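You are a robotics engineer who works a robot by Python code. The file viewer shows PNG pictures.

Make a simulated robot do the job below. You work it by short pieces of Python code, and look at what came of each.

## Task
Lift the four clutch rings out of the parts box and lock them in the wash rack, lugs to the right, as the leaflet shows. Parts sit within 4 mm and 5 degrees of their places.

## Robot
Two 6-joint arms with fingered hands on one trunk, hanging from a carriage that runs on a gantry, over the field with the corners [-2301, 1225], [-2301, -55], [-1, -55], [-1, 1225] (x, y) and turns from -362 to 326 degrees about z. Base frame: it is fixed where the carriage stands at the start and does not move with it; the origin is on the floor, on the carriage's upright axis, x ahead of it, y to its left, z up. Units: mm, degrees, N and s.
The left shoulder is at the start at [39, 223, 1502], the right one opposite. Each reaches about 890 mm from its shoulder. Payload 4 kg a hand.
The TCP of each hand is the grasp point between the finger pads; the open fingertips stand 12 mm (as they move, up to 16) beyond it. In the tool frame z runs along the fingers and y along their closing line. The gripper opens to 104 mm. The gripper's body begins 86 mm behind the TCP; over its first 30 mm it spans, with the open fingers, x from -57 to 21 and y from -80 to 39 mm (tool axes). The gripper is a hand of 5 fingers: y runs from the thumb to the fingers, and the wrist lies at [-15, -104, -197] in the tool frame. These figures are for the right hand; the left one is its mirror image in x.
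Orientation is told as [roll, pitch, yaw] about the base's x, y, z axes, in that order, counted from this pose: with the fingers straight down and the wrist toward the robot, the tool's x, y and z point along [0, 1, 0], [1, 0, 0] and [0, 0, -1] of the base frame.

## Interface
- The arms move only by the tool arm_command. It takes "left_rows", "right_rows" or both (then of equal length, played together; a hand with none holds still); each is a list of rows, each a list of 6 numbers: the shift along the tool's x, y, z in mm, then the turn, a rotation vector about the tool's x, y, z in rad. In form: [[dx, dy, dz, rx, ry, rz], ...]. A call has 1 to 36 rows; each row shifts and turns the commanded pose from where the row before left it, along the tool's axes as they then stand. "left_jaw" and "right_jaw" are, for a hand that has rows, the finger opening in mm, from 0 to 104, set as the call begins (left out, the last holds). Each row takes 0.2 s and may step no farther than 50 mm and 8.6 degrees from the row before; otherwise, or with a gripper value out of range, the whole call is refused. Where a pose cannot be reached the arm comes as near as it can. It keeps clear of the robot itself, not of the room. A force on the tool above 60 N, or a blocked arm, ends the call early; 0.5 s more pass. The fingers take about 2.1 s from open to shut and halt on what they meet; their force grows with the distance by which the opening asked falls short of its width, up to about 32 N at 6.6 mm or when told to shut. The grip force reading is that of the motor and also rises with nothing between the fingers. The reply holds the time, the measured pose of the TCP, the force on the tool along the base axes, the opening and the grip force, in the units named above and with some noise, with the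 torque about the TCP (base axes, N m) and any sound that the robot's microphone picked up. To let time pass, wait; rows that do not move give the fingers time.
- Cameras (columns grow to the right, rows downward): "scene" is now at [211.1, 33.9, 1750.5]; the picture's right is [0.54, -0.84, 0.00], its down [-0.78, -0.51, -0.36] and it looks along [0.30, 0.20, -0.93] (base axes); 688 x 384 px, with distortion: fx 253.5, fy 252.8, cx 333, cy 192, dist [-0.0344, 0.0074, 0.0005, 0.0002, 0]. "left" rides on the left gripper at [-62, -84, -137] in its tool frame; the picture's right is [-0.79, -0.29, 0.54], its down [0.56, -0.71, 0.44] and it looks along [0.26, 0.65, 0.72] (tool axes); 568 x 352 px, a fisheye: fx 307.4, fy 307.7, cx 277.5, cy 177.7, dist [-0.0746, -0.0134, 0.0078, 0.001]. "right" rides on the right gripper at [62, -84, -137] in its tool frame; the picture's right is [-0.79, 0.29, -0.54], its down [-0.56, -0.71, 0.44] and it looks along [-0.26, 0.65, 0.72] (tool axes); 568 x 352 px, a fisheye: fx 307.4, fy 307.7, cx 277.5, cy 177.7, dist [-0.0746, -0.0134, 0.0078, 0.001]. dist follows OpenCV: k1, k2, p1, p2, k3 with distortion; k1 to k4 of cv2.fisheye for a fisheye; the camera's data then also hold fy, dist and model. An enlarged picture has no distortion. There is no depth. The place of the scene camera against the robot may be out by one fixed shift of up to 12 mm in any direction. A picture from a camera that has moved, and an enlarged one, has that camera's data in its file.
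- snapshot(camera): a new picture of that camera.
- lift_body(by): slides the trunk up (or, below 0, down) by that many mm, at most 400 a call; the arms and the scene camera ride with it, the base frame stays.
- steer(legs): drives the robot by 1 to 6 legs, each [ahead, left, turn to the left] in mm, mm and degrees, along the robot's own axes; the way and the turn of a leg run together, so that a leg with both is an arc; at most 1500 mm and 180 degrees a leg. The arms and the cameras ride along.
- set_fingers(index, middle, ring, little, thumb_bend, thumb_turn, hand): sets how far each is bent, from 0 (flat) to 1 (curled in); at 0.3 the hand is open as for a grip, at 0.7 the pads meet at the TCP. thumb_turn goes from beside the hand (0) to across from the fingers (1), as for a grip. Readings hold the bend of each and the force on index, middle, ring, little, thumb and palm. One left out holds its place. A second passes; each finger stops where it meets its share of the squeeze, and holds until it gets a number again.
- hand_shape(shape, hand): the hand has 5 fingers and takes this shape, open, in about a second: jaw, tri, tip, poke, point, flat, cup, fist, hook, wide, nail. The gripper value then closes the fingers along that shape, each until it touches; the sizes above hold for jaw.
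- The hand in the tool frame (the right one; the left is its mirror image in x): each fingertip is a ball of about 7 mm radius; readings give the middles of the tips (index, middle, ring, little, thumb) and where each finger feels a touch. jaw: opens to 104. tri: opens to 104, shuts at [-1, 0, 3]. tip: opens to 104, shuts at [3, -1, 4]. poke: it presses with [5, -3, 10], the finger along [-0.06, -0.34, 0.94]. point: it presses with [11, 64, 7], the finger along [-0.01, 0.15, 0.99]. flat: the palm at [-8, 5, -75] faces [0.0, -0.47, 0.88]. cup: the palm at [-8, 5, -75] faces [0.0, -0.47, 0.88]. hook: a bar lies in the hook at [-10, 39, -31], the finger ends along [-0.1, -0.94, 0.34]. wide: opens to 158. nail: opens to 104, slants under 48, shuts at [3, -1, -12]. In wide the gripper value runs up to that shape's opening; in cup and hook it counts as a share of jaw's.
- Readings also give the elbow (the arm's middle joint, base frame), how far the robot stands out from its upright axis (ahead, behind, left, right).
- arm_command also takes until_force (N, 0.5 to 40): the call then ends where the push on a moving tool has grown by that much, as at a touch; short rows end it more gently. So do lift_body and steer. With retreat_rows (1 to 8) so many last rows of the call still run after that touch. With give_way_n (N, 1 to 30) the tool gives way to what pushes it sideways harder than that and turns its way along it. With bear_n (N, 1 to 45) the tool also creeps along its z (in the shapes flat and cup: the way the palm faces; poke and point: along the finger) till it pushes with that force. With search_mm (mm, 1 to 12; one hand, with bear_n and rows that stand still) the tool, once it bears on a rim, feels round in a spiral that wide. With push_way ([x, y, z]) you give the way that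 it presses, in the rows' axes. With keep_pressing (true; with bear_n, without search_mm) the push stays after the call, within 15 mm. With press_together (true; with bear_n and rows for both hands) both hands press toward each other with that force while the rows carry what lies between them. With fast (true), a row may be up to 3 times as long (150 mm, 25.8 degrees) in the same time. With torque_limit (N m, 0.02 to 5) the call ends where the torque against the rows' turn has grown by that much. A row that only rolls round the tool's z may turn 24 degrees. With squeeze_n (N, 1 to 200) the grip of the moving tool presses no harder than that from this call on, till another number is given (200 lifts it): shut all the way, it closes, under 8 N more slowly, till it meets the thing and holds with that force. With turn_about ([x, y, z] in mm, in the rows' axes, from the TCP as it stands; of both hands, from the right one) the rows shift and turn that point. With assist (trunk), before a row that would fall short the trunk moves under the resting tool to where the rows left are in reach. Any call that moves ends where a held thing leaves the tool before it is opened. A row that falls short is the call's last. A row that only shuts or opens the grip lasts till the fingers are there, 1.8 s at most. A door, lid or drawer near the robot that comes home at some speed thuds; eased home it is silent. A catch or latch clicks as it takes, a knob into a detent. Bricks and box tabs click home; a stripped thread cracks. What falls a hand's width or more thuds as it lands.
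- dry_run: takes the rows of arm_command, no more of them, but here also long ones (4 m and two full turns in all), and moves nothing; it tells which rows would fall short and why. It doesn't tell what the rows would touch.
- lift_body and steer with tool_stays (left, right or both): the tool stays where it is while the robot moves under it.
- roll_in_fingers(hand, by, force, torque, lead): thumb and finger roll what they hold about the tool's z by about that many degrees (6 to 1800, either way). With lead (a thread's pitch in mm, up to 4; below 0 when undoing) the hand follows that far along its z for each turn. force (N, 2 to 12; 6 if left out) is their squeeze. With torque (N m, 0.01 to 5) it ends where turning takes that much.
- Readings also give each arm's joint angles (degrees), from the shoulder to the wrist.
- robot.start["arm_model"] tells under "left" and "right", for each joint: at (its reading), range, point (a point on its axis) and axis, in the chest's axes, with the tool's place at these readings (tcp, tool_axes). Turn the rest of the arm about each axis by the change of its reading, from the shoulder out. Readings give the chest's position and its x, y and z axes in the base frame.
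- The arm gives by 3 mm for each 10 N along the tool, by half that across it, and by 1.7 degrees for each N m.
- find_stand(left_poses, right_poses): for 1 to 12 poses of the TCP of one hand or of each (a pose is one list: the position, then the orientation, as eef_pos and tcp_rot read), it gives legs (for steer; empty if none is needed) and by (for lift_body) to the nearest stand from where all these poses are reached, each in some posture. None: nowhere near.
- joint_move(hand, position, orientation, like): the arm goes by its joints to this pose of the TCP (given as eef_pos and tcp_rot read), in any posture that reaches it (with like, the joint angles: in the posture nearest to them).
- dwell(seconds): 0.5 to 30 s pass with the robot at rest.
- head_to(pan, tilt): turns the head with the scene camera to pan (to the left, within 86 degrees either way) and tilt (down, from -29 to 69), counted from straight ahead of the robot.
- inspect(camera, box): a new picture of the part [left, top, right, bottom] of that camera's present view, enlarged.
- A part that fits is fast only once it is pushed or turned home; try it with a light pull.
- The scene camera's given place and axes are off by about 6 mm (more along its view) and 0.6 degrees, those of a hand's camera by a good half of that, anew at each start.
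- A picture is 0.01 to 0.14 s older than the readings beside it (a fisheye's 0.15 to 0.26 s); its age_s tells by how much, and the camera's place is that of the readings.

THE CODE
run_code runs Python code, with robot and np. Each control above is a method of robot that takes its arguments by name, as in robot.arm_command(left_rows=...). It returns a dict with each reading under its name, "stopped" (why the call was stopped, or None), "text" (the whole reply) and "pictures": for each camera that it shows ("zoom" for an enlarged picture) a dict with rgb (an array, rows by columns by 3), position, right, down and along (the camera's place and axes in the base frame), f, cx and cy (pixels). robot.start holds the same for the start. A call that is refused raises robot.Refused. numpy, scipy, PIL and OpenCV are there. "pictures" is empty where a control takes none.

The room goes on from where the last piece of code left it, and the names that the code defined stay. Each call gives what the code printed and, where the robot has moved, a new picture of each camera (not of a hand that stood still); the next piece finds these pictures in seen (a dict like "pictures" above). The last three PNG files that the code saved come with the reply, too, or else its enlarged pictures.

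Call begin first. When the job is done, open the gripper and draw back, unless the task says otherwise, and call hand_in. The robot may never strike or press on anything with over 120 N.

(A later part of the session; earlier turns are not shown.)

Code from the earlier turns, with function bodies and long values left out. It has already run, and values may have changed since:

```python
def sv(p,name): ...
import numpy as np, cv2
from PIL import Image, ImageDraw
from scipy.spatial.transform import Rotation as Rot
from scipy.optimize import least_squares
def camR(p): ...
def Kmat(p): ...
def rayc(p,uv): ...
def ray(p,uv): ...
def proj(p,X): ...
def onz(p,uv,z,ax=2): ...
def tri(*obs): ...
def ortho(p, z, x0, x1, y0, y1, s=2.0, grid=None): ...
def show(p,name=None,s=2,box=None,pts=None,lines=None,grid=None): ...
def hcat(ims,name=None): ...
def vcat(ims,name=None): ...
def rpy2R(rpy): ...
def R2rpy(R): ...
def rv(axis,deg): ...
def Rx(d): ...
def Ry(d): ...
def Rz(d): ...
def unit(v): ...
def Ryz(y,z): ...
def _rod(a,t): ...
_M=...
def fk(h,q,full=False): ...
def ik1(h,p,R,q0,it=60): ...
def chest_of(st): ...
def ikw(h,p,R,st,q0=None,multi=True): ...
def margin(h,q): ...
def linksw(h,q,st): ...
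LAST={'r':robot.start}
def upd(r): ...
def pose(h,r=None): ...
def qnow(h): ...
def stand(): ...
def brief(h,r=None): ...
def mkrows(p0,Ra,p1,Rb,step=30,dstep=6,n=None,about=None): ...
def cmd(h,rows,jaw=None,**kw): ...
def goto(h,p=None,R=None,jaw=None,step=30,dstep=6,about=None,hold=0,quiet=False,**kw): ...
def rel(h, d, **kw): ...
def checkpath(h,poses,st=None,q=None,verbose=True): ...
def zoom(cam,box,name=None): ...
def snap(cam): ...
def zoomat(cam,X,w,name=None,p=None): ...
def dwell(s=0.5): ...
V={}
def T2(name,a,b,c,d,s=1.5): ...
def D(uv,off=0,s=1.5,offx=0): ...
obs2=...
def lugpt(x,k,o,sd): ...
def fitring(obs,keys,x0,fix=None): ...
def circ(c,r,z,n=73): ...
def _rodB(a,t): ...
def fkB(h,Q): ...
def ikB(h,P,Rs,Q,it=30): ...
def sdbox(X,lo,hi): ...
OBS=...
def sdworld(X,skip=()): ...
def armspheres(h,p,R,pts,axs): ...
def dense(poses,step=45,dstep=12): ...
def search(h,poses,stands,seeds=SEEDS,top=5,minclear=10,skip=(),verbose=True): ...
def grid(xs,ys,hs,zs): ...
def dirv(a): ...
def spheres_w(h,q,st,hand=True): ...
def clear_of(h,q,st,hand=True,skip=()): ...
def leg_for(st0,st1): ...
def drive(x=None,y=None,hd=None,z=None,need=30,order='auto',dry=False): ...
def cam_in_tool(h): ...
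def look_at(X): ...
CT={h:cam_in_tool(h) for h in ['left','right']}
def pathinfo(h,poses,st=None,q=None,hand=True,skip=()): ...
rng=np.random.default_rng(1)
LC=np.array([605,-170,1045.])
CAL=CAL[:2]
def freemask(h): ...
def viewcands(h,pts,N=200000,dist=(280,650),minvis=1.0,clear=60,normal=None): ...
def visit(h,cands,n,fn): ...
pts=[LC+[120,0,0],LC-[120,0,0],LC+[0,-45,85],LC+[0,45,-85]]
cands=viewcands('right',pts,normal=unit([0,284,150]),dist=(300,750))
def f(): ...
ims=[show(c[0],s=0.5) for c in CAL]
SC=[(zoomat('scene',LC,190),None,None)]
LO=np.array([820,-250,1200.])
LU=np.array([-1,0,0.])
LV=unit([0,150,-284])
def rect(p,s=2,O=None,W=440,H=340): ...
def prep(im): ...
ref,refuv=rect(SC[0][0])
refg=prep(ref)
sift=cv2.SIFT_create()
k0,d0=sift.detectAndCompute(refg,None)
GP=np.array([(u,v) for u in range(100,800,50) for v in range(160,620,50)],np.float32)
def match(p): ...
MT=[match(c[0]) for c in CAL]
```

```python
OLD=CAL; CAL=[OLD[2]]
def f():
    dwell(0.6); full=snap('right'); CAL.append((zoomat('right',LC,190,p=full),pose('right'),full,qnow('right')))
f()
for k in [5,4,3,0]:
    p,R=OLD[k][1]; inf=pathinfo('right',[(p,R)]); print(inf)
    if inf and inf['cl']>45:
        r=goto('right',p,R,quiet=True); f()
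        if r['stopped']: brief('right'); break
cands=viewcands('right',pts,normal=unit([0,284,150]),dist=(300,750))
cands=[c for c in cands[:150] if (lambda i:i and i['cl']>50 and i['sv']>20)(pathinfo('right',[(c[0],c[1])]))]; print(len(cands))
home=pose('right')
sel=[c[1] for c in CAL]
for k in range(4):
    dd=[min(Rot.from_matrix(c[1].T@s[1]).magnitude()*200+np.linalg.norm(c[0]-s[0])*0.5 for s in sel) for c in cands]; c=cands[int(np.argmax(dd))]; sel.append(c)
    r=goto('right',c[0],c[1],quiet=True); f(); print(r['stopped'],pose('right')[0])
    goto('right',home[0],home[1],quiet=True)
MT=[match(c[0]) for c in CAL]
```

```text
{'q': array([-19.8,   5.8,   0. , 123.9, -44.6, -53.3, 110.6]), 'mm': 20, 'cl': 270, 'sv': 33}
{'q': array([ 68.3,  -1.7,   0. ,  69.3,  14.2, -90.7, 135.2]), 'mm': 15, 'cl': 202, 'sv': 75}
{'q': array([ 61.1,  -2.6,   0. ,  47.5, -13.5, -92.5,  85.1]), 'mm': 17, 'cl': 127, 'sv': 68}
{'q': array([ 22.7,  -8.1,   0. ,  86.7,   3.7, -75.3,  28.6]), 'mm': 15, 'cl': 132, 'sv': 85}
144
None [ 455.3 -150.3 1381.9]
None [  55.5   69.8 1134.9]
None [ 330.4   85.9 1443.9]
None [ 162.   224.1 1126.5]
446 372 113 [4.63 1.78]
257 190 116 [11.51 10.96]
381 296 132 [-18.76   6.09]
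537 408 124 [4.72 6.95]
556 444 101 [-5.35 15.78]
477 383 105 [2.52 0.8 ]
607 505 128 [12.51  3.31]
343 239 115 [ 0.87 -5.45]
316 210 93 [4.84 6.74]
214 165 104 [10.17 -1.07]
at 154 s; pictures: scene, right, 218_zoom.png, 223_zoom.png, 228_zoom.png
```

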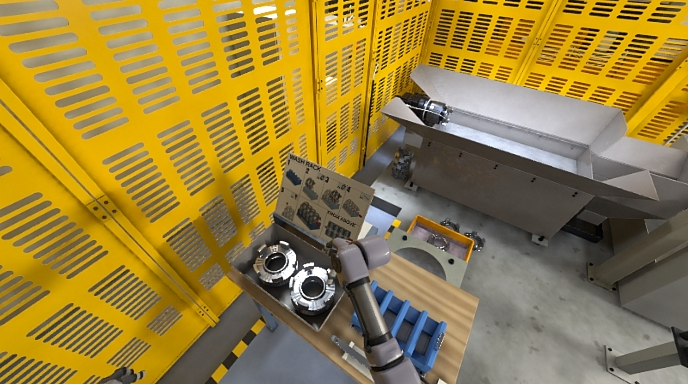

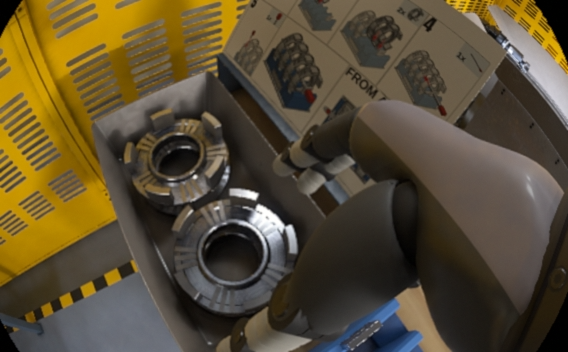

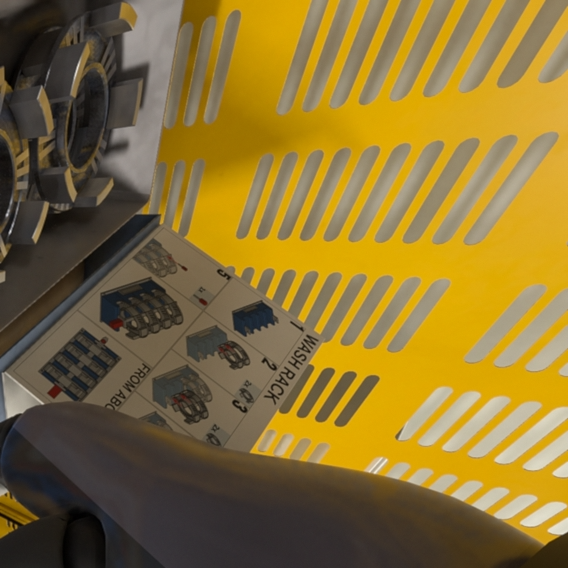

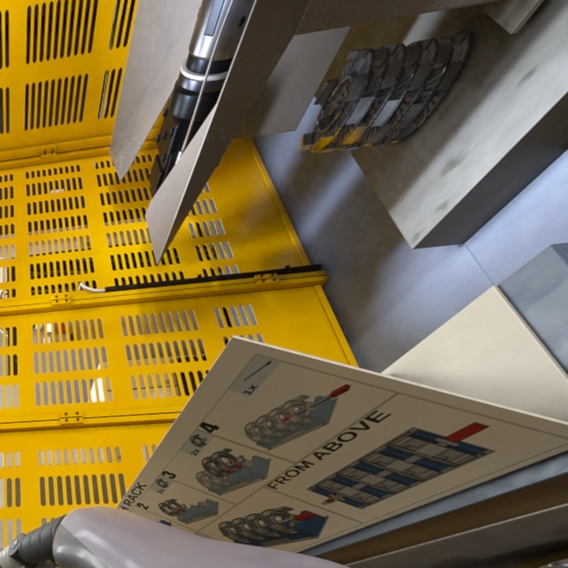

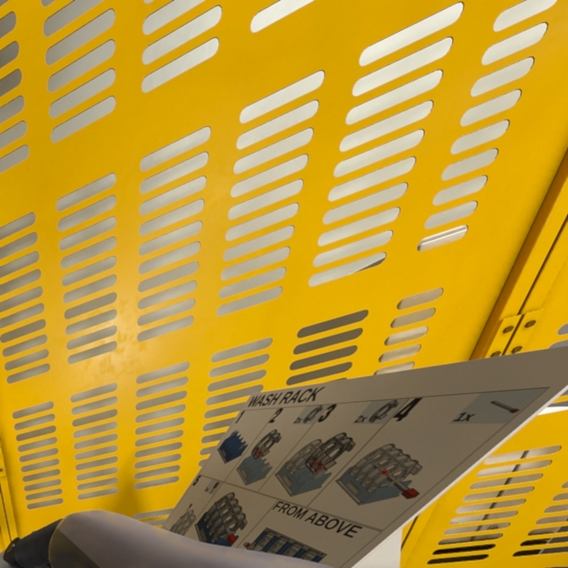

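```python
def corr(p,d):
    q=dict(p); R=camR(p); q['position']=np.array(p['position'])+R@d[:3]; R2=R@Rot.from_rotvec(np.radians(d[3:6])).as_matrix()
    q['right'],q['down'],q['along']=R2.T; return q
G2=(GP-[450,380])/2
def leafX(a): return (a[0:3]+np.outer(G2[:,0],a[3:6])+np.outer(G2[:,1],a[6:9]))/1.0 if False else a[0:3]+(np.outer(G2[:,0],a[3:6])+np.outer(G2[:,1],a[6:9]))/(1+G2@a[9:11]*1e-3)[:,None]
a0=np.r_[LO+225*LU+190*LV,LU,LV,0,0]
def BA(pics,sp=0.7,sr=0.08):
    n=len(pics)
    def f(x):
        X=leafX(x[:11]); res=[]
        for i,p in enumerate(pics):
            ids,px,_=MT[i]; q=corr(corr(p,x[17+6*i:23+6*i]),x[11:17]); res.append(((proj(q,X[ids[::3]])-px[::3])/0.7).ravel())
            res.append(x[17+6*i:23+6*i]/np.array([sp]*3+[sr]*3))
        res.append(x[11:17]/np.array([4,4,4,.5,.5,.5]))
        return np.concatenate(res)
    s=least_squares(f,np.r_[a0,np.zeros(6+6*n)],x_scale='jac'); cov=np.linalg.inv(s.jac.T@s.jac)
    print('cost',s.cost,len(s.fun),'corr',s.x[11:17],'+-',np.sqrt(np.diag(cov))[11:17],'ctr',s.x[:3]); print(s.x[17:].reshape(-1,6)); return s.x
xa=BA([c[0] for c in CAL])
CTn=np.array([c[1][1].T@(c[0]['position']-c[1][0]) for c in CAL]); print(CTn.mean(0),CTn.std(0))
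Rm=Rot.from_matrix([c[1][1].T@camR(c[0]) for c in CAL]); print(np.degrees((Rm*Rm.mean().inv()).as_rotvec()).std(0))
def viaeef(c):
    q=dict(c[0]); q['position']=c[1][0]+c[1][1]@CTn.mean(0); q['right'],q['down'],q['along']=(c[1][1]@Rm.mean().as_matrix()).T; return q
xb=BA([viaeef(c) for c in CAL])
```

```text
cost 13.067062687247654 826 corr [ 1.28 -3.19 10.25  0.13  0.28 -0.11] +- [0.41 0.4  0.54 0.04 0.04 0.05] ctr [ 584.01 -156.33 1037.28]
[[-0.38  0.03  0.47 -0.03 -0.01 -0.03]
 [-0.03 -0.23  0.47  0.02  0.03 -0.  ]
 [-0.05  0.54 -0.06 -0.04  0.01 -0.01]
 [ 0.1   0.02 -0.37 -0.05 -0.01  0.05]
 [ 0.25 -0.73 -0.21  0.09  0.01  0.  ]
 [ 0.45  0.61 -0.48  0.    0.04  0.07]
 [ 0.06 -0.35  0.37  0.08  0.01 -0.04]
 [-0.02 -0.02  0.09 -0.01 -0.03 -0.02]
 [-0.27  0.07 -0.1  -0.03 -0.03 -0.01]
 [-0.07 -0.04  0.14 -0.01 -0.03 -0.02]]
[  61.46  -84.25 -136.64] [0.65 1.05 0.49]
[0.08 0.05 0.06]
cost 11.642609535529347 826 corr [ 0.82 -2.98  9.54  0.14  0.27 -0.15] +- [0.42 0.4  0.54 0.04 0.04 0.05] ctr [ 585.3  -156.15 1036.71]
[[-0.31 -0.32  0.42 -0.01 -0.01 -0.02]
 [ 0.07 -0.06  0.17 -0.01 -0.   -0.02]
 [ 0.43 -0.23 -0.05 -0.01 -0.02  0.06]
 [ 0.07 -0.25 -0.44  0.04 -0.01  0.07]
 [ 0.04  0.51  0.11 -0.02  0.03 -0.04]
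 [-0.24 -0.22 -0.45  0.05  0.   -0.02]
 [-0.34  0.3  -0.19  0.04  0.03 -0.05]
 [ 0.19 -0.2   0.04 -0.02 -0.   -0.01]
 [-0.01 -0.13  0.35 -0.02 -0.01 -0.03]
 [ 0.12  0.5   0.34 -0.04  0.    0.06]]
at 154 s; pictures: none, as the robot has not moved
```

```python
CC={'right':(CTn.mean(0)+Rm.mean().as_matrix()@xb[11:14], Rm.mean().as_matrix()@Rot.from_rotvec(np.radians(xb[14:17])).as_matrix())}
CORR={'right':xa[11:17]}
LEAF=leafX(xb[:11]); print(CC)
def fix(p,h):
    if h=='scene': return fixscene(p)
    if h not in CC: return p
    t,R=pose(h); q=dict(p); q['position']=t+R@CC[h][0]; q['right'],q['down'],q['along']=(R@CC[h][1]).T; q['tool']=(t,R); return q
def fixscene(p): return p
def csnap(h): return fix(snap(h),h)
def czoom(h,X,w):
    full=csnap(h); return fix(zoomat(h,X,w,p=full),h)
for k in ['dR2','eR2','dR1','eR1']: V[k+'c']=corr(V[k],CORR['right'])
obs2c={k+'c':obs2[k] for k in ['dR2','eR2']}
x,e=fitring(obs2c,list(obs2c),[677,78,880,0,87,76,15]); print(x,e)
for k in obs2c: print(k,fitring(obs2c,[k],x[:4],x[4:]))
dwell(0.6)
V['f1']=czoom('right',[468,80,870],150); V['f2']=czoom('right',[660,80,870],120); V['fR']=csnap('right')
hcat([show(V['f1'],s=1.5),show(V['f2'],s=1.5)],'a.png')
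```

```text
{'right': (array([  60.03,  -75.74, -131.53]), array([[-0.79, -0.56, -0.26],
       [ 0.29, -0.7 ,  0.65],
       [-0.55,  0.44,  0.71]]))}
[666.38  78.49 890.69  -4.77  89.51  78.99  14.62] 4.65549781116259
dR2c (array([669.45,  80.06, 887.71,  -5.05]), np.float64(5.247360710556087))
eR2c (array([666.93,  76.72, 891.18,  -4.73]), np.float64(1.3557591827647422))
at 155 s; pictures: scene, a.png
```

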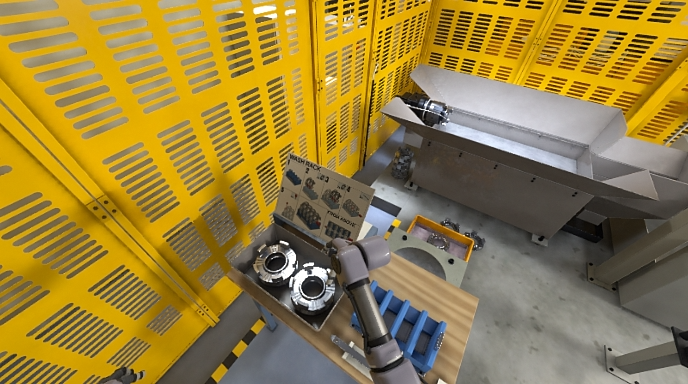

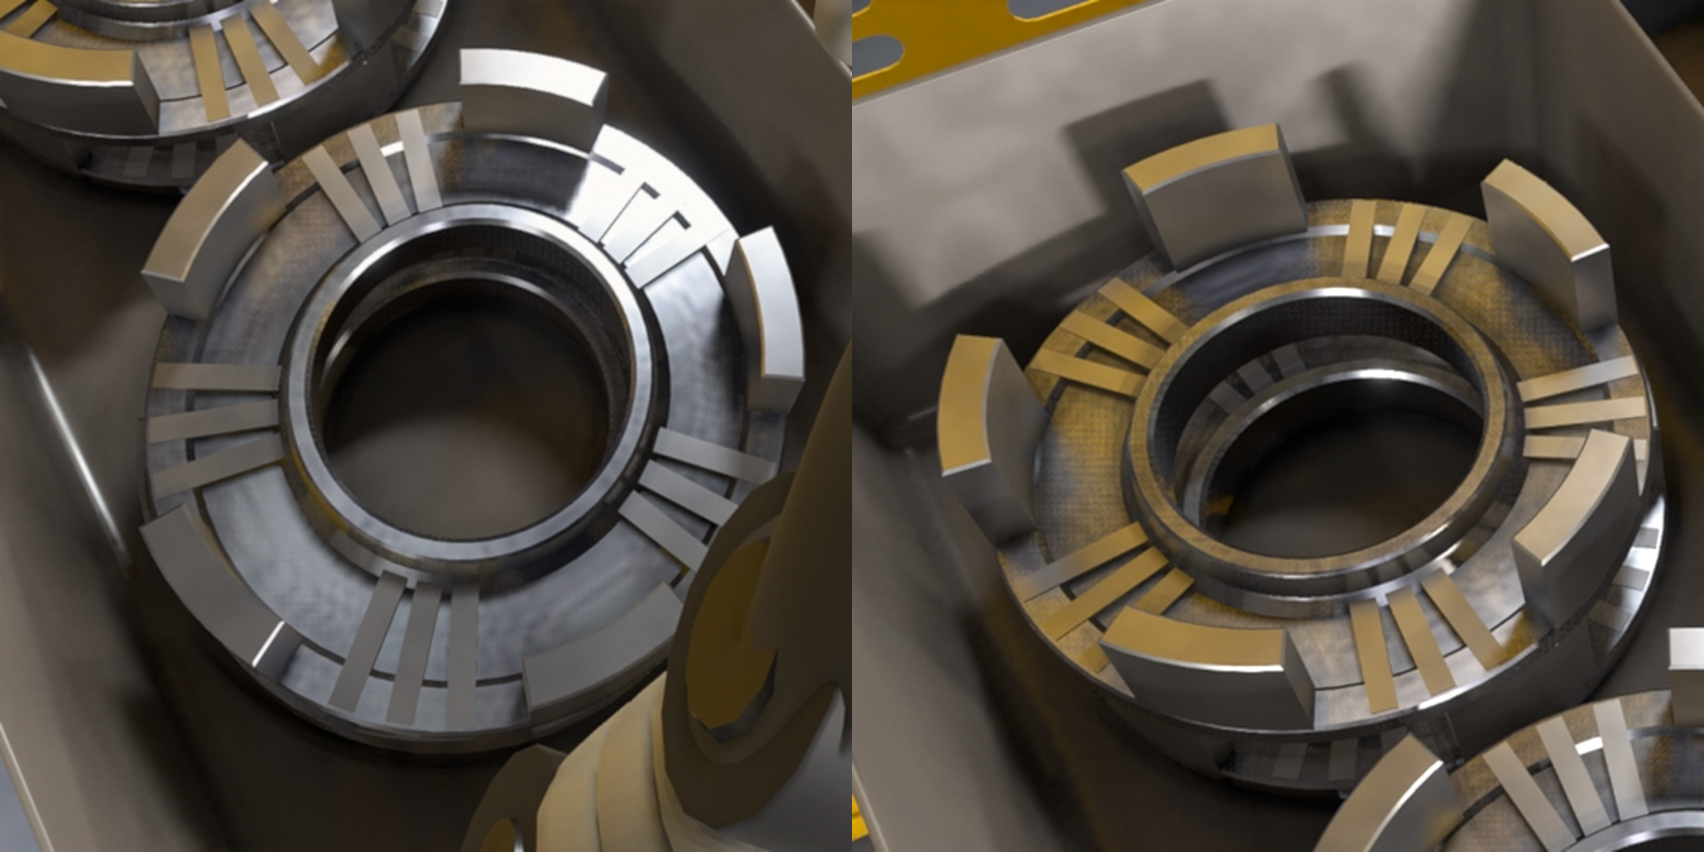

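```python
o_f2=[(0,1,1,1123,169),(0,1,-1,1277,123),(0,0,1,1141,193),(0,0,-1,1280,147),(-1,1,1,1507,159),(-1,1,-1,1610,246),(-1,0,1,1481,183),(-1,0,-1,1572,260),(-2,1,1,1631,438),(-2,1,-1,1543,567),(-2,0,1,1591,430),(-2,0,-1,1513,540),(2,1,1,1284,669),(2,1,-1,1100,643),(2,0,1,1283,629),(2,0,-1,1125,606),(1,1,1,943,474),(1,1,-1,958,335),(1,0,1,989,457),(1,0,-1,1001,339)]
obs2c['f2']=(0,[(a,b,c,u-852,v) for a,b,c,u,v in o_f2])
x,e=fitring(obs2c,['f2','eR2c'],[677,78,880,0,87,76,15]); print(x,e); X2=x
for k in ['f2','eR2c']: print(k,fitring(obs2c,[k],x[:4],x[4:]))
obs1={'f1':(0,[(0,1,1,461,50),(0,1,-1,607,73),(0,0,1,462,83),(0,0,-1,593,105),(1,1,-1,241,139),(1,0,-1,268,165),(1,1,1,142,272),(1,0,1,184,282),(2,1,-1,141,527),(2,0,-1,184,505),(2,1,1,252,666),(2,0,1,283,622),(-1,1,1,772,227),(-1,0,1,739,240),(-1,1,-1,803,378),(-1,0,-1,763,377),(-2,0,-1,524,660),(-2,1,-1,529,710),(-2,0,1,665,583)])}
X1,e=fitring(obs1,['f1'],[470,80,890,-40],x[4:]); print(X1,e)
def circfit(k,pts,offx,z0,r0,c):
    f=lambda p: np.linalg.norm(onz(V[k],np.array([D(u,0,1.5,offx) for u in pts]),p[0])[:,:2]-c[:2],axis=1)-p[1]
    s=least_squares(f,[z0,r0]); return s.x,np.abs(s.fun).max()
print('hub top outer',circfit('f2',[(1130,445),(1160,355),(1250,295),(1350,278),(1450,305),(1505,400),(1470,490),(1390,550),(1290,572),(1180,535)],852,870,49,X2))
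print('hub top inner',circfit('f2',[(1148,440),(1250,310),(1350,290),(1440,315),(1487,400),(1450,485),(1290,557),(1190,520)],852,870,44,X2))
print('bore bottom',circfit('f2',[(1178,450),(1210,400),(1270,357),(1340,336),(1400,336),(1450,356)],852,850,43,X2))
print('flange outer top',circfit('f2',[(1320,200),(1400,201),(1470,220),(1645,400),(1400,708),(1330,725),(1020,600),(1030,360),(1100,285)],852,850,89,X2))
print('lug base', onz(V['f2'],D((1317,727),0,1.5,852),858), lugpt(X2,2,1,1))
for z in [846,850,854,858,862]: print(z, np.array(proj(V['f2'],lugpt(X2,2,1,1)*[1,1,0]+[0,0,z]))*1.5+[852,0], np.array(proj(V['f2'],lugpt(X2,0,0,-1)*[1,1,0]+[0,0,z]))*1.5+[852,0])
show(V['fR'],'a.png',s=3,box=[60,40,340,352],grid=20)
```

```text
[665.92  78.18 893.55  -4.74  89.07  78.18  14.27] 1.994594123534494
f2 (array([666.44,  78.84, 892.95,  -4.7 ]), np.float64(0.9002566820360692))
eR2c (array([665.82,  77.01, 894.14,  -4.8 ]), np.float64(1.1867173844223085))
[470.65  75.56 891.69 -41.71] 0.6746317213868994
hub top outer (array([872.06,  49.03]), np.float64(1.1147398606139802))
hub top inner (array([871.89,  44.26]), np.float64(1.866365126197394))
bore bottom (array([845.83,  47.32]), np.float64(1.4717826662451188))
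flange outer top (array([860.68,  88.19]), np.float64(1.7906985396227242))
lug base [587.37 117.31 858.  ] [586.19 117.89 893.55]
846 [1326.45  750.9 ] [1319.29  258.66]
850 [1323.19  744.49] [1316.47  250.13]
854 [1319.88  738.  ] [1313.62  241.49]
858 [1316.53  731.4 ] [1310.73  232.75]
862 [1313.12  724.71] [1307.81  223.89]
at 155 s; pictures: a.png
```

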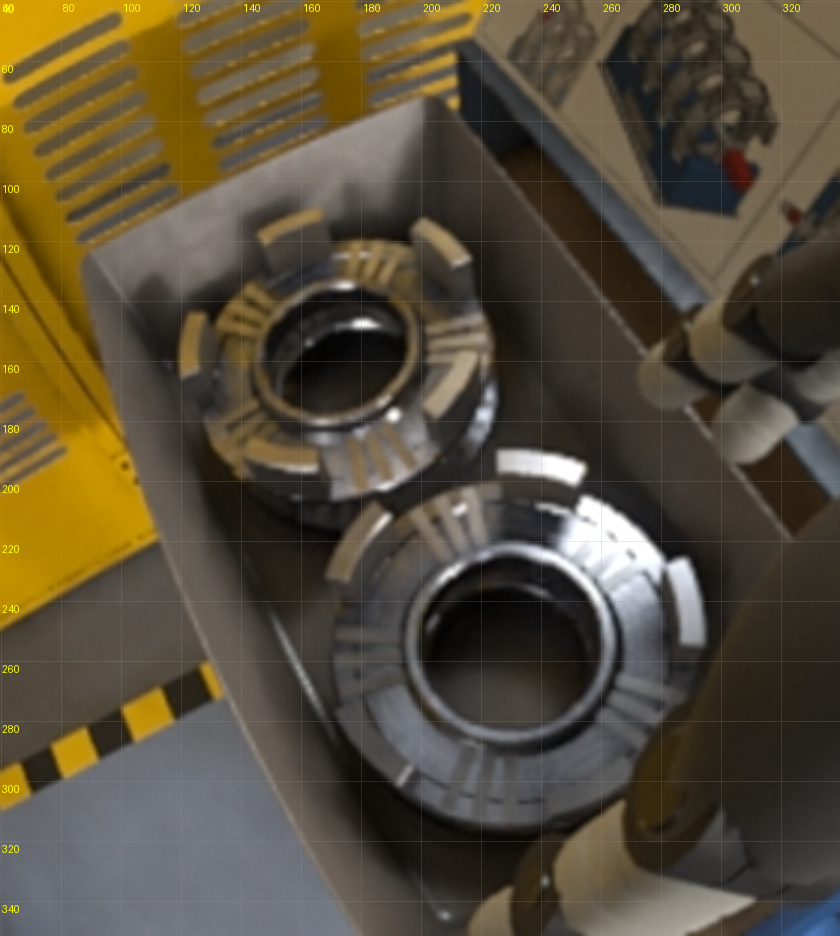

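```python
dRc=corr(V['dR'],CORR['right']); eRc=corr(V['eR'],CORR['right'])
print('box FL',tri((V['fR'],(87,124)),(dRc,(206,21)),(eRc,(146,133))))
print('box FR',tri((V['fR'],(203,70)),(dRc,(297,83)),(eRc,(273,219))))
print('box NL',onz(dRc,(67,146),905),'NR',onz(dRc,(209,251),905))
def grip_pose(c,ang,zb,h=14,tilt=0,dr=0):
    u=dirv(ang); Rg=Ryz(-u,[0,0,-1])@Rx(-tilt); return np.r_[c[:2],zb+h]+(66+dr)*u,Rg
p,Rg=grip_pose(X2,139.3,848.5)
G=grid([-5,-100],[400,450,500,550,600,650],[-20,-10,0,10,20],[1350,1400,1450,1500])
res=search('right',[(p+[0,0,200],Rg),(p,Rg)],G,top=10)
st=stand(); c,C=chest_of(st)
for yaw in [-40,-60,-80]:
  for pt in [0,-20]:
    tl=c+C@[440,260,-330]; Rl=C@rpy2R([0,pt,yaw]); print(yaw,pt,pathinfo('left',[(tl,Rl)]))
```

```text
box FL (array([783.7 , 204.57, 917.1 ]), [2.2, 1.5, 0.4])
box FR (array([790.33, -48.17, 914.89]), [2.5, 2.2, 1.4])
box NL [348.07 202.86 905.  ] NR [345.51 -47.98 905.  ]
  n 120
   [  -5.  500.   20. 1500.] mm 37 sv 66 cl 39 [  2.  36.   0.  94.   3. -78.  65.] [ 13.  21.   0.  46. -16. -41.  70.]
   [  -5.  550.   20. 1450.] mm 37 sv 58 cl 39 [ -3.  51.   0.  98.  17. -78.  70.] [  7.  29.   0.  59.  -4. -48.  64.]
   [  -5.  650.   10. 1400.] mm 36 sv 73 cl 39 [ 19.  43.   0.  84.  16. -79.  46.] [ 22.  29.   0.  49.   2. -46.  44.]
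   [  -5.  550.   20. 1500.] mm 39 sv 59 cl 39 [ -2.  44.   0.  91.  10. -72.  67.] [ 14.  25.   0.  41. -11. -36.  67.]
   [  -5.  600.   10. 1450.] mm 38 sv 62 cl 39 [ 18.  34.   0.  84.   7. -77.  47.] [ 24.  23.   0.  40.  -8. -39.  51.]
   [-100.  550.   20. 1400.] mm 34 sv 51 cl 39 [ 25.  40.   0.  76.   9. -81.  50.] [ 30.  28.   0.  36.  -5. -45.  54.]
   [  -5.  550.   10. 1450.] mm 34 sv 72 cl 39 [ 18.  28.   0.  88.  -0. -81.  48.] [ 21.  18.   0.  47. -13. -45.  55.]
   [  -5.  600.    0. 1400.] mm 33 sv 64 cl 39 [ 35.  19.   0.  77.  -5. -82.  34.] [ 34.  14.   0.  41. -13. -46.  43.]
   [  -5.  450.   20. 1500.] mm 33 sv 69 cl 39 [  6.  28.   0.  95.  -5. -82.  62.] [ 13.  17.   0.  49. -22. -45.  73.]
   [-100.  600.   20. 1350.] mm 33 sv 59 cl 39 [ 27.  48.   0.  76.  16. -82.  47.] [ 28.  35.   0.  45.   4. -51.  48.]
-40 0 {'q': array([  6.4,  21.4,   0. , 130.3,  42.4, -97.9, -15.4]), 'mm': 14, 'cl': 162, 'sv': 54}
-40 -20 {'q': array([-11.2,  41.4,   0. , 132.8,  55.5, -55. , -12.8]), 'mm': 11, 'cl': 147, 'sv': 55}
-60 0 {'q': array([ 10.3,  26.9,   0. , 125.1,  59. , -99.8, -29.7]), 'mm': 15, 'cl': 158, 'sv': 57}
-60 -20 {'q': array([ -2.8,  47.2,   0. , 123.7,  83.5, -62. , -37. ]), 'mm': 15, 'cl': 148, 'sv': 56}
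-80 0 {'q': array([  16.1,   26.3,    0. ,  118.2,   69. , -108.6,  -46. ]), 'mm': 6, 'cl': 155, 'sv': 58}
-80 -20 {'q': array([  9.4,  41.1,   0. , 111.9,  95.3, -84.5, -54.9]), 'mm': 17, 'cl': 148, 'sv': 58}
at 155 s; pictures: none, as the robot has not moved
```

```python
OBS['box']=([345,-52,800],[792,206,916])
def safe(h,poses,need=20,hand=True,skip=(),mm=3):
    inf=pathinfo(h,poses,hand=hand,skip=skip); print('path',inf)
    if not inf or inf['cl']<need or inf['mm']<mm: raise RuntimeError('path not ok')
def move(h,poses,need=20,hand=True,skip=(),mm=3,**kw):
    safe(h,poses,need,hand,skip,mm)
    for p,R in poses:
        r=goto(h,p,R,quiet=True,**kw)
        if r['stopped']: brief(h); raise RuntimeError('stopped')
    brief(h)
st=stand(); c,C=chest_of(st)
move('left',[(c+C@[440,260,-330],C@rpy2R([0,-10,-50]))])
move('right',[(c+C@[560,-300,-360],C@rpy2R([0,0,-30]))])
drive(-10,550,10,1450)
move('right',[(p+[0,0,110],Rg)],jaw=72)
look_at([600,100,880]); dwell(0.6)
V['g']=czoom('right',[666,78,870],220); print(LAST['r']['right_fingertips'])
def ringlines(c,R=None,ph=0):
    # c: centre of the flat (back) face; R: ring axes (z toward lugs)
    R=np.eye(3) if R is None else R; L=[circ([0,0],44,23),circ([0,0],49,23),circ([0,0],89,11.5)]
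    for k in range(5):
        a=np.radians(ph+72*k+np.linspace(-14.3,14.3,6)); o=np.c_[89*np.cos(a),89*np.sin(a),np.full(6,44.5)]; i=np.c_[78.2*np.cos(a),78.2*np.sin(a),np.full(6,44.5)]
        L.append(np.vstack([o,i[::-1],o[:1]]))
    return [l@R.T+c for l in L]
t,R=pose('right')
show(V['g'],'a.png',s=1.5,lines=ringlines([666,78.5,848.5],ph=-4.7),pts=[t+R@np.array(f) for f in LAST['r']['right_fingertips']])
```

```text
path {'q': array([  0. ,  36.6,   0. , 129.4,  61.6, -76.8, -21. ]), 'mm': 14, 'cl': 153, 'sv': 55}
left t=157 stop: None pos [ 488.8  519.5 1232. ] rot [  0.1 -10.1 -84.9] F [-1.   1.3  0.6] M [ 0.02 -0.04 -0.01] gap 103.7 grip 0.0 ff [0. 0. 0. 0. 0. 0.] q [  0.2  36.4   0.  129.4  61.4 -76.9 -20.9]
   > left joints allow a turn about the tool's z of: [60.0, -70.0]
path {'q': array([ 20.9,  -3.9,   0. ,  99.7, -21.3, -87.4,  24.9]), 'mm': 15, 'cl': 148, 'sv': 101}
right t=159 stop: None pos [ 264.1   -6.8 1201.2] rot [  0.2  -0.1 -65. ] F [-0.5  1.6  0.1] M [ 0.    0.   -0.01] gap 101.7 grip 0.0 ff [0.  0.1 0.1 0.1 0.  0. ] q [ 20.6  -3.6   0.  100.3 -21.  -87.5  25. ]
   > right joints allow a turn about the tool's z of: [80.0, -120.0]
drive clearance 12
Traceback (most recent call last):
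  File "code28", line 15, in <module>
    drive(-10,550,10,1450)
    ~~~~~^^^^^^^^^^^^^^^^^
RuntimeError: drive not clear
at 159 s; pictures: scene, right, left
```

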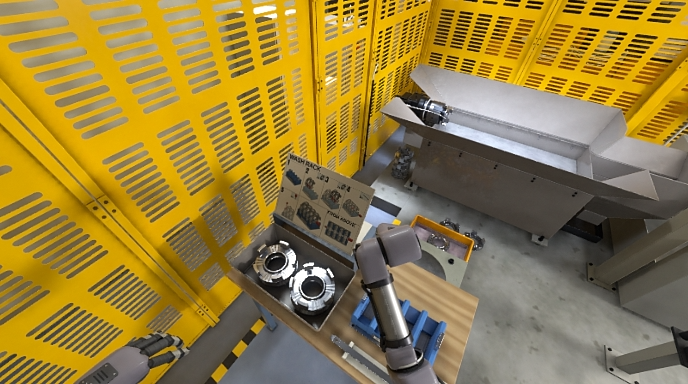

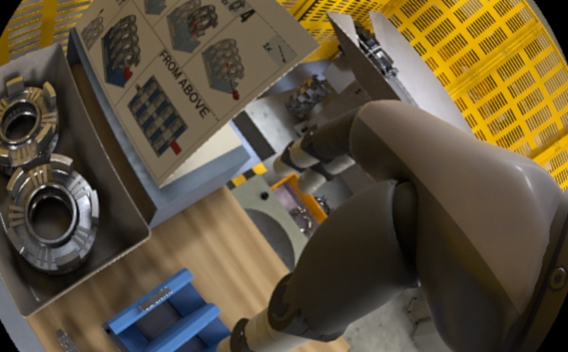

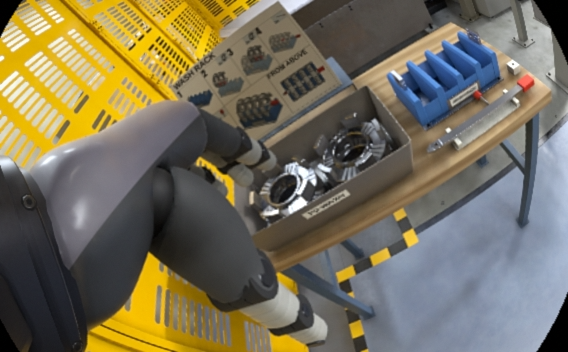

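```python
print('bench corner',tri((V['b'],(136,97)),(V['c'],(196,97)),(V['e'],(184,137))))
X,_=tri((V['b'],(136,97)),(V['c'],(196,97)),(V['e'],(184,137)))
print(onz(V['e'],(112,310),X[2]),onz(V['c'],(118,365),X[2]),onz(V['b'],(30,370),X[2]))
dwell(0.6)
LCAL=[]
def lcal(h,store):
    full=snap(h); z=zoomat(h,LC,170,p=full); ids,px,_=match(z); store.append((z,pose(h) if h!='scene' else (stand(),LAST['r']['head pan, tilt']),ids,px))
lcal('left',LCAL)
SCAL=[]; lcal('scene',SCAL)
V['hL']=zoomat('left',[130,40,860],170); V['hLpose']=pose('left')
V['hR']=czoom('right',[270,40,880],170)
hcat([show(V['hL'],s=1.5),show(V['hR'],s=1.5)],'a.png')
```

```text
bench corner (array([ 828.3 , 1062.26,  806.04]), [0.8, 0.7, 1.2])
[  42.91 1184.58  806.04] [-390.   1106.96  806.04] [-409.26 1095.2   806.04]
669 553 116 [ 4.98 -7.36]
1219 938 138 [ 0.42 -0.32]
at 159 s; pictures: scene, a.png
```

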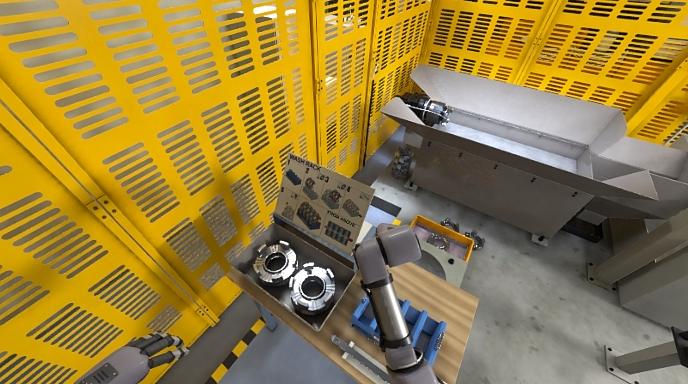

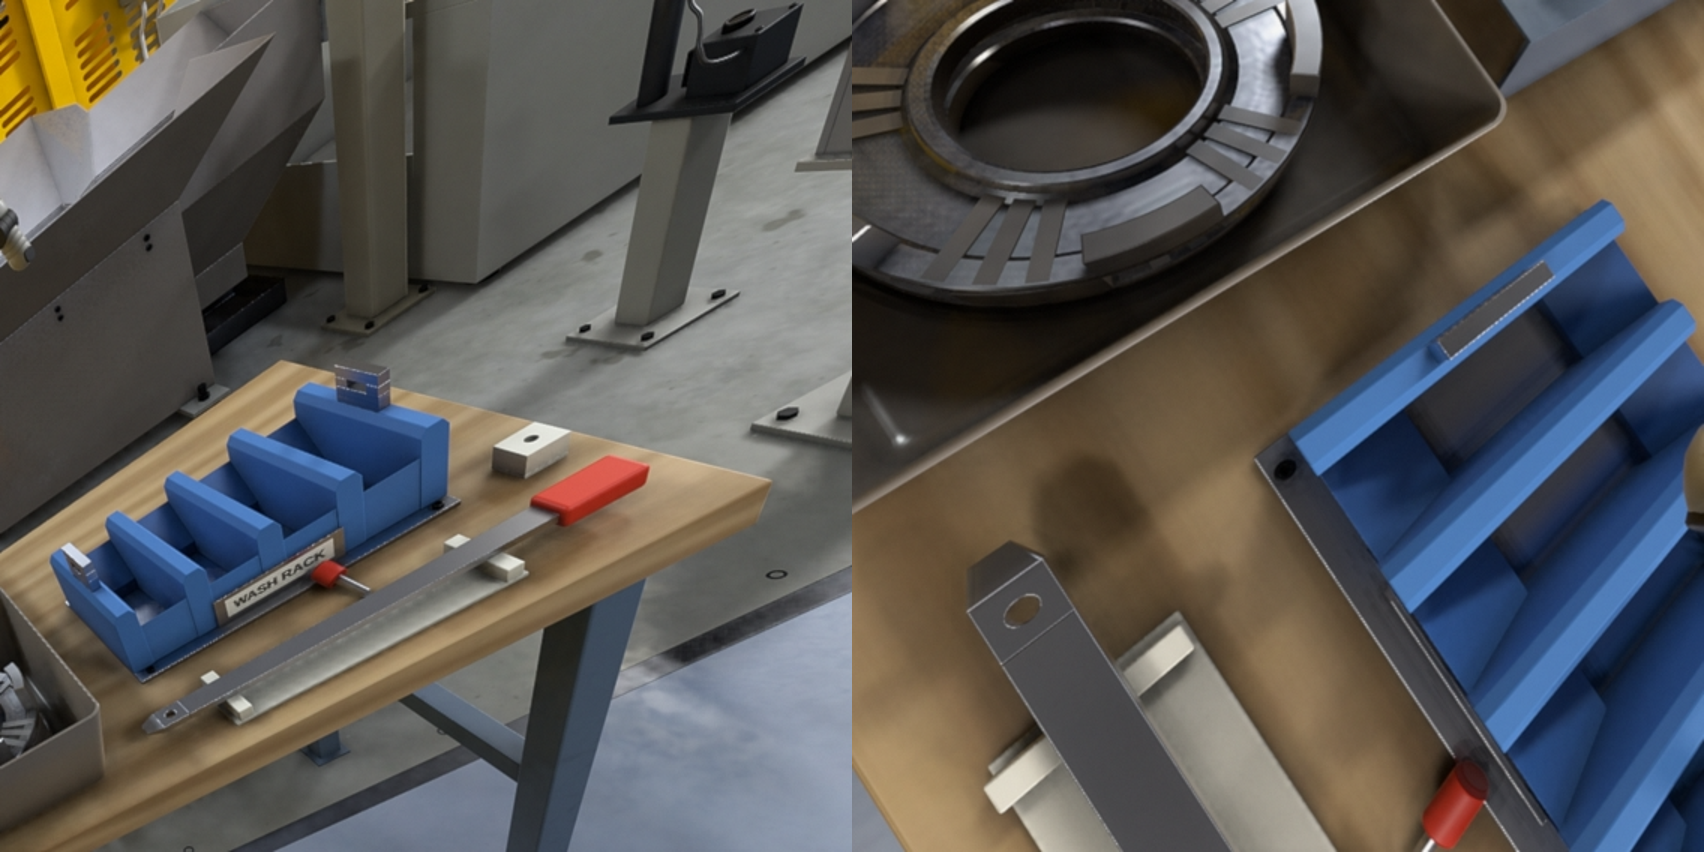

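```python
OBS['bench']=([-2500,1045,0],[1100,2000,840]); OBS['bench2']=([-2500,1120,0],[1100,2000,1050])
def solve_left():
    ct0,cr0=CT['left']
    def cam(z,ps,d):
        q=dict(z); q['position']=ps[0]+ps[1]@ct0; q['right'],q['down'],q['along']=(ps[1]@cr0).T; return corr(q,d)
    def f(x):
        return np.concatenate([((proj(corr(cam(z,ps,x[6+6*i:12+6*i]),x[:6]),LEAF[ids[::3]])-px[::3])/0.7).ravel() for i,(z,ps,ids,px) in enumerate(LCAL)]+[x[:6]/[4,4,7,.4,.4,.4],(x[6:].reshape(-1,6)/[.6,.6,.6,.06,.06,.06]).ravel()])
    s=least_squares(f,np.zeros(6+6*len(LCAL))); print('left',s.cost,s.x[:6],np.sqrt(np.diag(np.linalg.inv(s.jac.T@s.jac)))[:6])
    CC['left']=(ct0+cr0@s.x[:3],cr0@Rot.from_rotvec(np.radians(s.x[3:6])).as_matrix())
solve_left()
SCX=np.zeros(9)
def fixscene(p,x=None,hd=None):
    x=SCX if x is None else x; hd=stand()[2] if hd is None else hd
    q=corr(p,x[:6]); q['position']=q['position']+Rz(hd)@x[6:9]; return q
def solve_scene():
    global SCX
    def f(x):
        return np.concatenate([((proj(fixscene(corr(z,x[9+6*i:15+6*i]),x[:9],ps[0][2]),LEAF[ids[::3]])-px[::3])/0.7).ravel() for i,(z,ps,ids,px) in enumerate(SCAL)]+[x[:9]/[6,6,10,.6,.6,.6,6,6,6],(x[9:].reshape(-1,6)/[.8,.8,.8,.1,.1,.1]).ravel()])
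    s=least_squares(f,np.zeros(9+6*len(SCAL))); print('scene',s.cost,s.x[:9]); print(s.x[9:].reshape(-1,6)); SCX=s.x[:9]
upd(robot.head_to(pan=20,tilt=55)); dwell(0.5); lcal('scene',SCAL)
upd(robot.head_to(pan=-40,tilt=25)); dwell(0.5); lcal('scene',SCAL)
solve_scene()
drive(-10,550,10,1450)
move('right',[(p+[0,0,110],Rg)],jaw=72)
look_at([600,100,880]); dwell(0.6)
V['g']=czoom('right',[666,78,870],220); print(LAST['r']['right_fingertips'])
def ringlines(c,R=None,ph=0):
    # c: centre of the flat (back) face; R: ring axes (z toward lugs)
    R=np.eye(3) if R is None else R; L=[circ([0,0],44,23),circ([0,0],49,23),circ([0,0],89,11.5)]
    for k in range(5):
        a=np.radians(ph+72*k+np.linspace(-14.3,14.3,6)); o=np.c_[89*np.cos(a),89*np.sin(a),np.full(6,44.5)]; i=np.c_[78.2*np.cos(a),78.2*np.sin(a),np.full(6,44.5)]
        L.append(np.vstack([o,i[::-1],o[:1]]))
    return [l@R.T+c for l in L]
def tips(h):
    t,R=pose(h); return [t+R@np.array(f) for f in LAST['r'][h+'_fingertips']]
V['gs']=czoom('scene',[640,100,900],120)
hcat([show(V['g'],s=1.3,lines=ringlines([666,78.5,848.5],ph=-4.7),pts=tips('right')),show(V['gs'],s=1.3,lines=ringlines([666,78.5,848.5],ph=-4.7),pts=tips('right'))],'a.png')
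```

```text
left 1.122273542042005 [ 1.84  0.99 -7.34 -0.01  0.18 -0.05] [2.72 2.87 1.49 0.21 0.17 0.1 ]
948 759 131 [5.34 3.42]
1108 907 136 [-0.42 -3.79]
scene 1.5436492346899593 [ 3.33 -1.83 -2.42  0.    0.23 -0.14 -4.97  5.65 -1.4 ]
[[ 0.01  0.   -0.1  -0.    0.01  0.  ]
 [-0.05 -0.06  0.18  0.01 -0.01  0.01]
 [ 0.1   0.02 -0.1  -0.01  0.   -0.01]]
drive clearance 114
stand [  -9.9   549.6    10.29 1453.6 ]
path {'q': array([ 17.3,  23.3,   0. ,  72.9,  -5.2, -65.8,  49.9]), 'mm': 23, 'cl': 40, 'sv': 102}
right t=171 stop: None pos [617.6 120.9 971.5] rot [  0.4   0.  -40.6] F [0.5 0.4 0. ] M [ 0.03 -0.01 -0.02] gap 71.2 grip 0.1 ff [0.  0.1 0.  0.  0.  0. ] q [ 17.4  23.6   0.   72.8  -4.6 -65.5  49.7]
   > right joints allow a turn about the tool's z of: [70.0, -100.0]
[[9.3, 43.1, 4.2], [-10.1, 43.3, 4.4], [-26.1, -6.8, -55.5], [-41.8, -10.0, -61.8], [-0.5, -44.7, 2.6]]
at 173 s; pictures: scene, right, left, a.png
```

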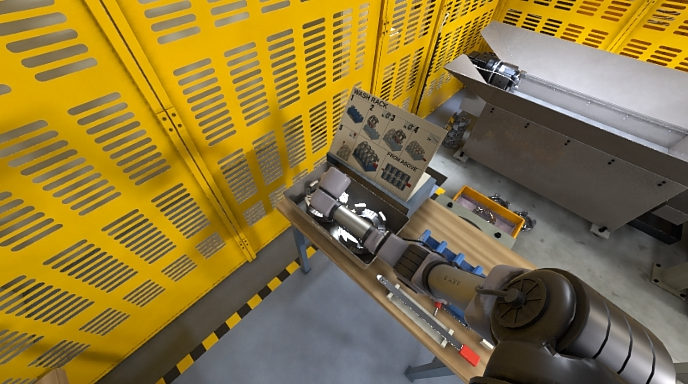

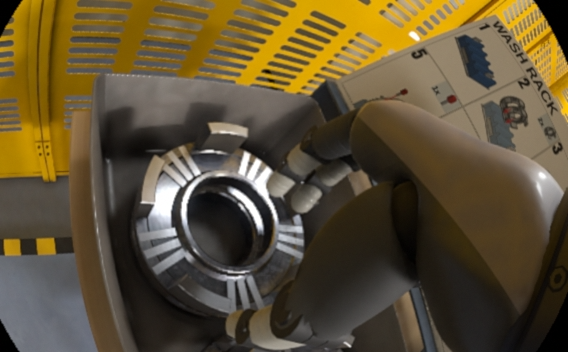

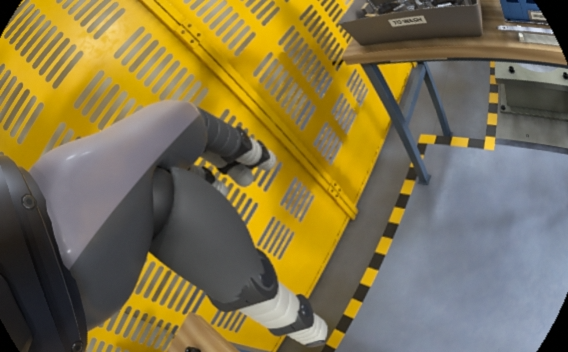

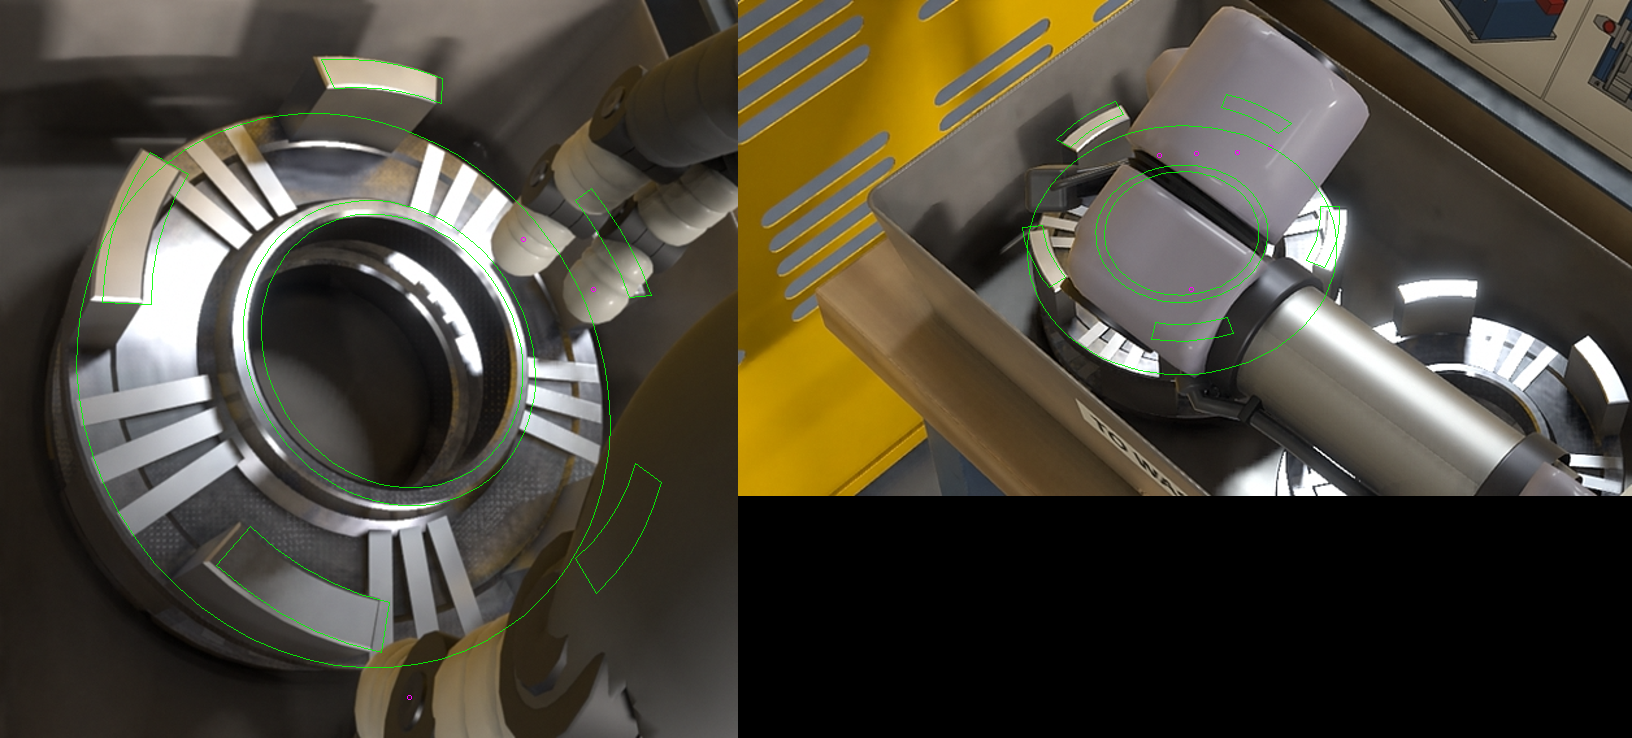

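```python
from scipy.ndimage import map_coordinates, gaussian_filter
from scipy.optimize import minimize
RP=dict(rib_a=10.5,rib_w=3.2,rib_z=11.5,hub_z=23.,bore=43.,hub=49.,Ro=89.,Ri=78.2,al=14.3,H=44.5)
def ring_segs(P=RP):
    S=[]
    def add(L):
        L=np.array(L,float); S.extend(zip(L[:-1],L[1:]))
    for k in range(5):
        a=np.radians(72*k+np.linspace(-P['al'],P['al'],13))
        o=np.c_[P['Ro']*np.cos(a),P['Ro']*np.sin(a),np.full(13,P['H'])]; i=np.c_[P['Ri']*np.cos(a),P['Ri']*np.sin(a),np.full(13,P['H'])]
        add(o); add(i); add(np.linspace(o[0],i[0],7)); add(np.linspace(o[-1],i[-1],7))
        for j in [-1,0,1]:
            d=dirv(72*k+36+j*P['rib_a']); n=np.array([-d[1],d[0],0])
            for s in [-1,1]: add([d*r+n*s*P['rib_w']+[0,0,P['rib_z']] for r in np.linspace(57,85,6)])
    add(circ([0,0],P['bore'],P['hub_z']-0.7,61)); add(circ([0,0],P['hub'],P['hub_z'],61))
    S=np.array(S); return S.mean(1),S[:,1]-S[:,0]
def grads(p,sig):
    g=np.sqrt(p['rgb'].astype(np.float32)+4)
    return [np.stack([gaussian_filter(g[...,c],sig,order=o) for c in range(3)]) for o in [(0,1),(1,0)]]
def edge_score(p,Gr,X,T):
    uv=proj(p,X); t=proj(p,X+T*0.1)-uv; t/=np.linalg.norm(t,axis=1)[:,None]+1e-9
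    co=[uv[:,1],uv[:,0]]; s=0
    for c in range(3): s=s+(map_coordinates(Gr[0][c],co,order=1)*-t[:,1]+map_coordinates(Gr[1][c],co,order=1)*t[:,0])**2
    return np.mean(s**0.25)
def fit_model(pics,segs,c,R,dof=(0,1,2,5),sigs=(4,2,1),span=3,coarse=0):
    M,T=segs; dof=list(dof); c=np.array(c,float)
    def mk(v):
        x=np.zeros(6); x[dof]=v; return c+x[:3],R@Rot.from_rotvec(np.radians(x[3:])*0.7).as_matrix()
    v=np.zeros(len(dof))
    for si,sg in enumerate(sigs):
        Gs=[grads(p,sg) for p in pics]
        def f(v):
            cc,RR=mk(v); return -sum(edge_score(p,G,M@RR.T+cc,T@RR.T) for p,G in zip(pics,Gs))
        starts=[v]
        if si==0 and coarse:
            cand=[v+rng.uniform(-coarse,coarse,len(v)) for _ in range(250)]; cand.sort(key=f); starts+=cand[:3]
        best=min([minimize(f,s,method='Nelder-Mead',options=dict(initial_simplex=np.vstack([s,s+np.eye(len(s))*min(span,sg*0.7)]),xatol=0.03,fatol=1e-5,maxfev=700)) for s in starts],key=lambda r:r.fun); v=best.x
    cc,RR=mk(v); return cc,RR,-best.fun/len(pics)
RS=ring_segs()
c1,R1,s1=fit_model([V['f1']],RS,[470.6,75.6,847.2],Rz(-41.7)); c2,R2,s2=fit_model([V['f2'],V['g']],RS,[666,78.5,848.5],Rz(-4.7)); print(c1,s1,c2,s2)
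data=[(V['f1'],grads(V['f1'],1.2),c1,R1)]
for k in ['f2','g']:
    cc,RR,s=fit_model([V[k]],RS,c2,R2); print(k,cc,s); data.append((V[k],grads(V[k],1.2),cc,RR))
for key,vals in [('rib_a',np.arange(8,13,.25)),('rib_w',np.arange(2.4,4.2,.1)),('rib_z',np.arange(8,15,.5)),('hub_z',np.arange(19,27,.5)),('bore',np.arange(41,46,.25)),('hub',np.arange(47,51,.25)),('Ro',np.arange(87,91,.25)),('Ri',np.arange(76,80,.25))]*2:
    sc=[]
    for v in vals:
        M,T=ring_segs({**RP,key:v}); sc.append(sum(edge_score(p_,G,M@RR.T+cc,T@RR.T) for p_,G,cc,RR in data))
    RP[key]=float(vals[int(np.argmax(sc))])
print(RP); RS=ring_segs()
def seglines(segs,c,R):
    M,T=segs; return [np.array([m-t/2,m+t/2])@R.T+c for m,t in zip(M,T)]
def ringph(R): return np.degrees(np.arctan2(R[1,0],R[0,0]))
ims=[]
for k,cc,RR in [('f1',c1,R1),('g',c2,R2)]:
    cc,RR,s=fit_model([V[k]],RS,cc,RR); print(k,cc,ringph(RR),s); ims.append(show(V[k],s=1.3,lines=seglines(RS,cc,RR)))
hcat(ims,'a.png')
```

```text
[470.21  75.8  848.79] 1.1168456958474051 [667.63  79.44 846.61] 0.9256813975860008
f2 [665.98  78.98 849.04] 1.0560316350757806
g [667.05  80.89 847.79] 1.0569207743238793
{'rib_a': 10.0, 'rib_w': 3.600000000000001, 'rib_z': 12.0, 'hub_z': 23.0, 'bore': 45.0, 'hub': 49.25, 'Ro': 89.0, 'Ri': 77.5, 'al': 14.3, 'H': 44.5}
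f1 [470.43  75.82 848.87] -41.550004517146746 1.292149232743093
g [667.01  80.97 848.08] -4.901281990158581 1.2831082815774235
at 173 s; pictures: a.png
```

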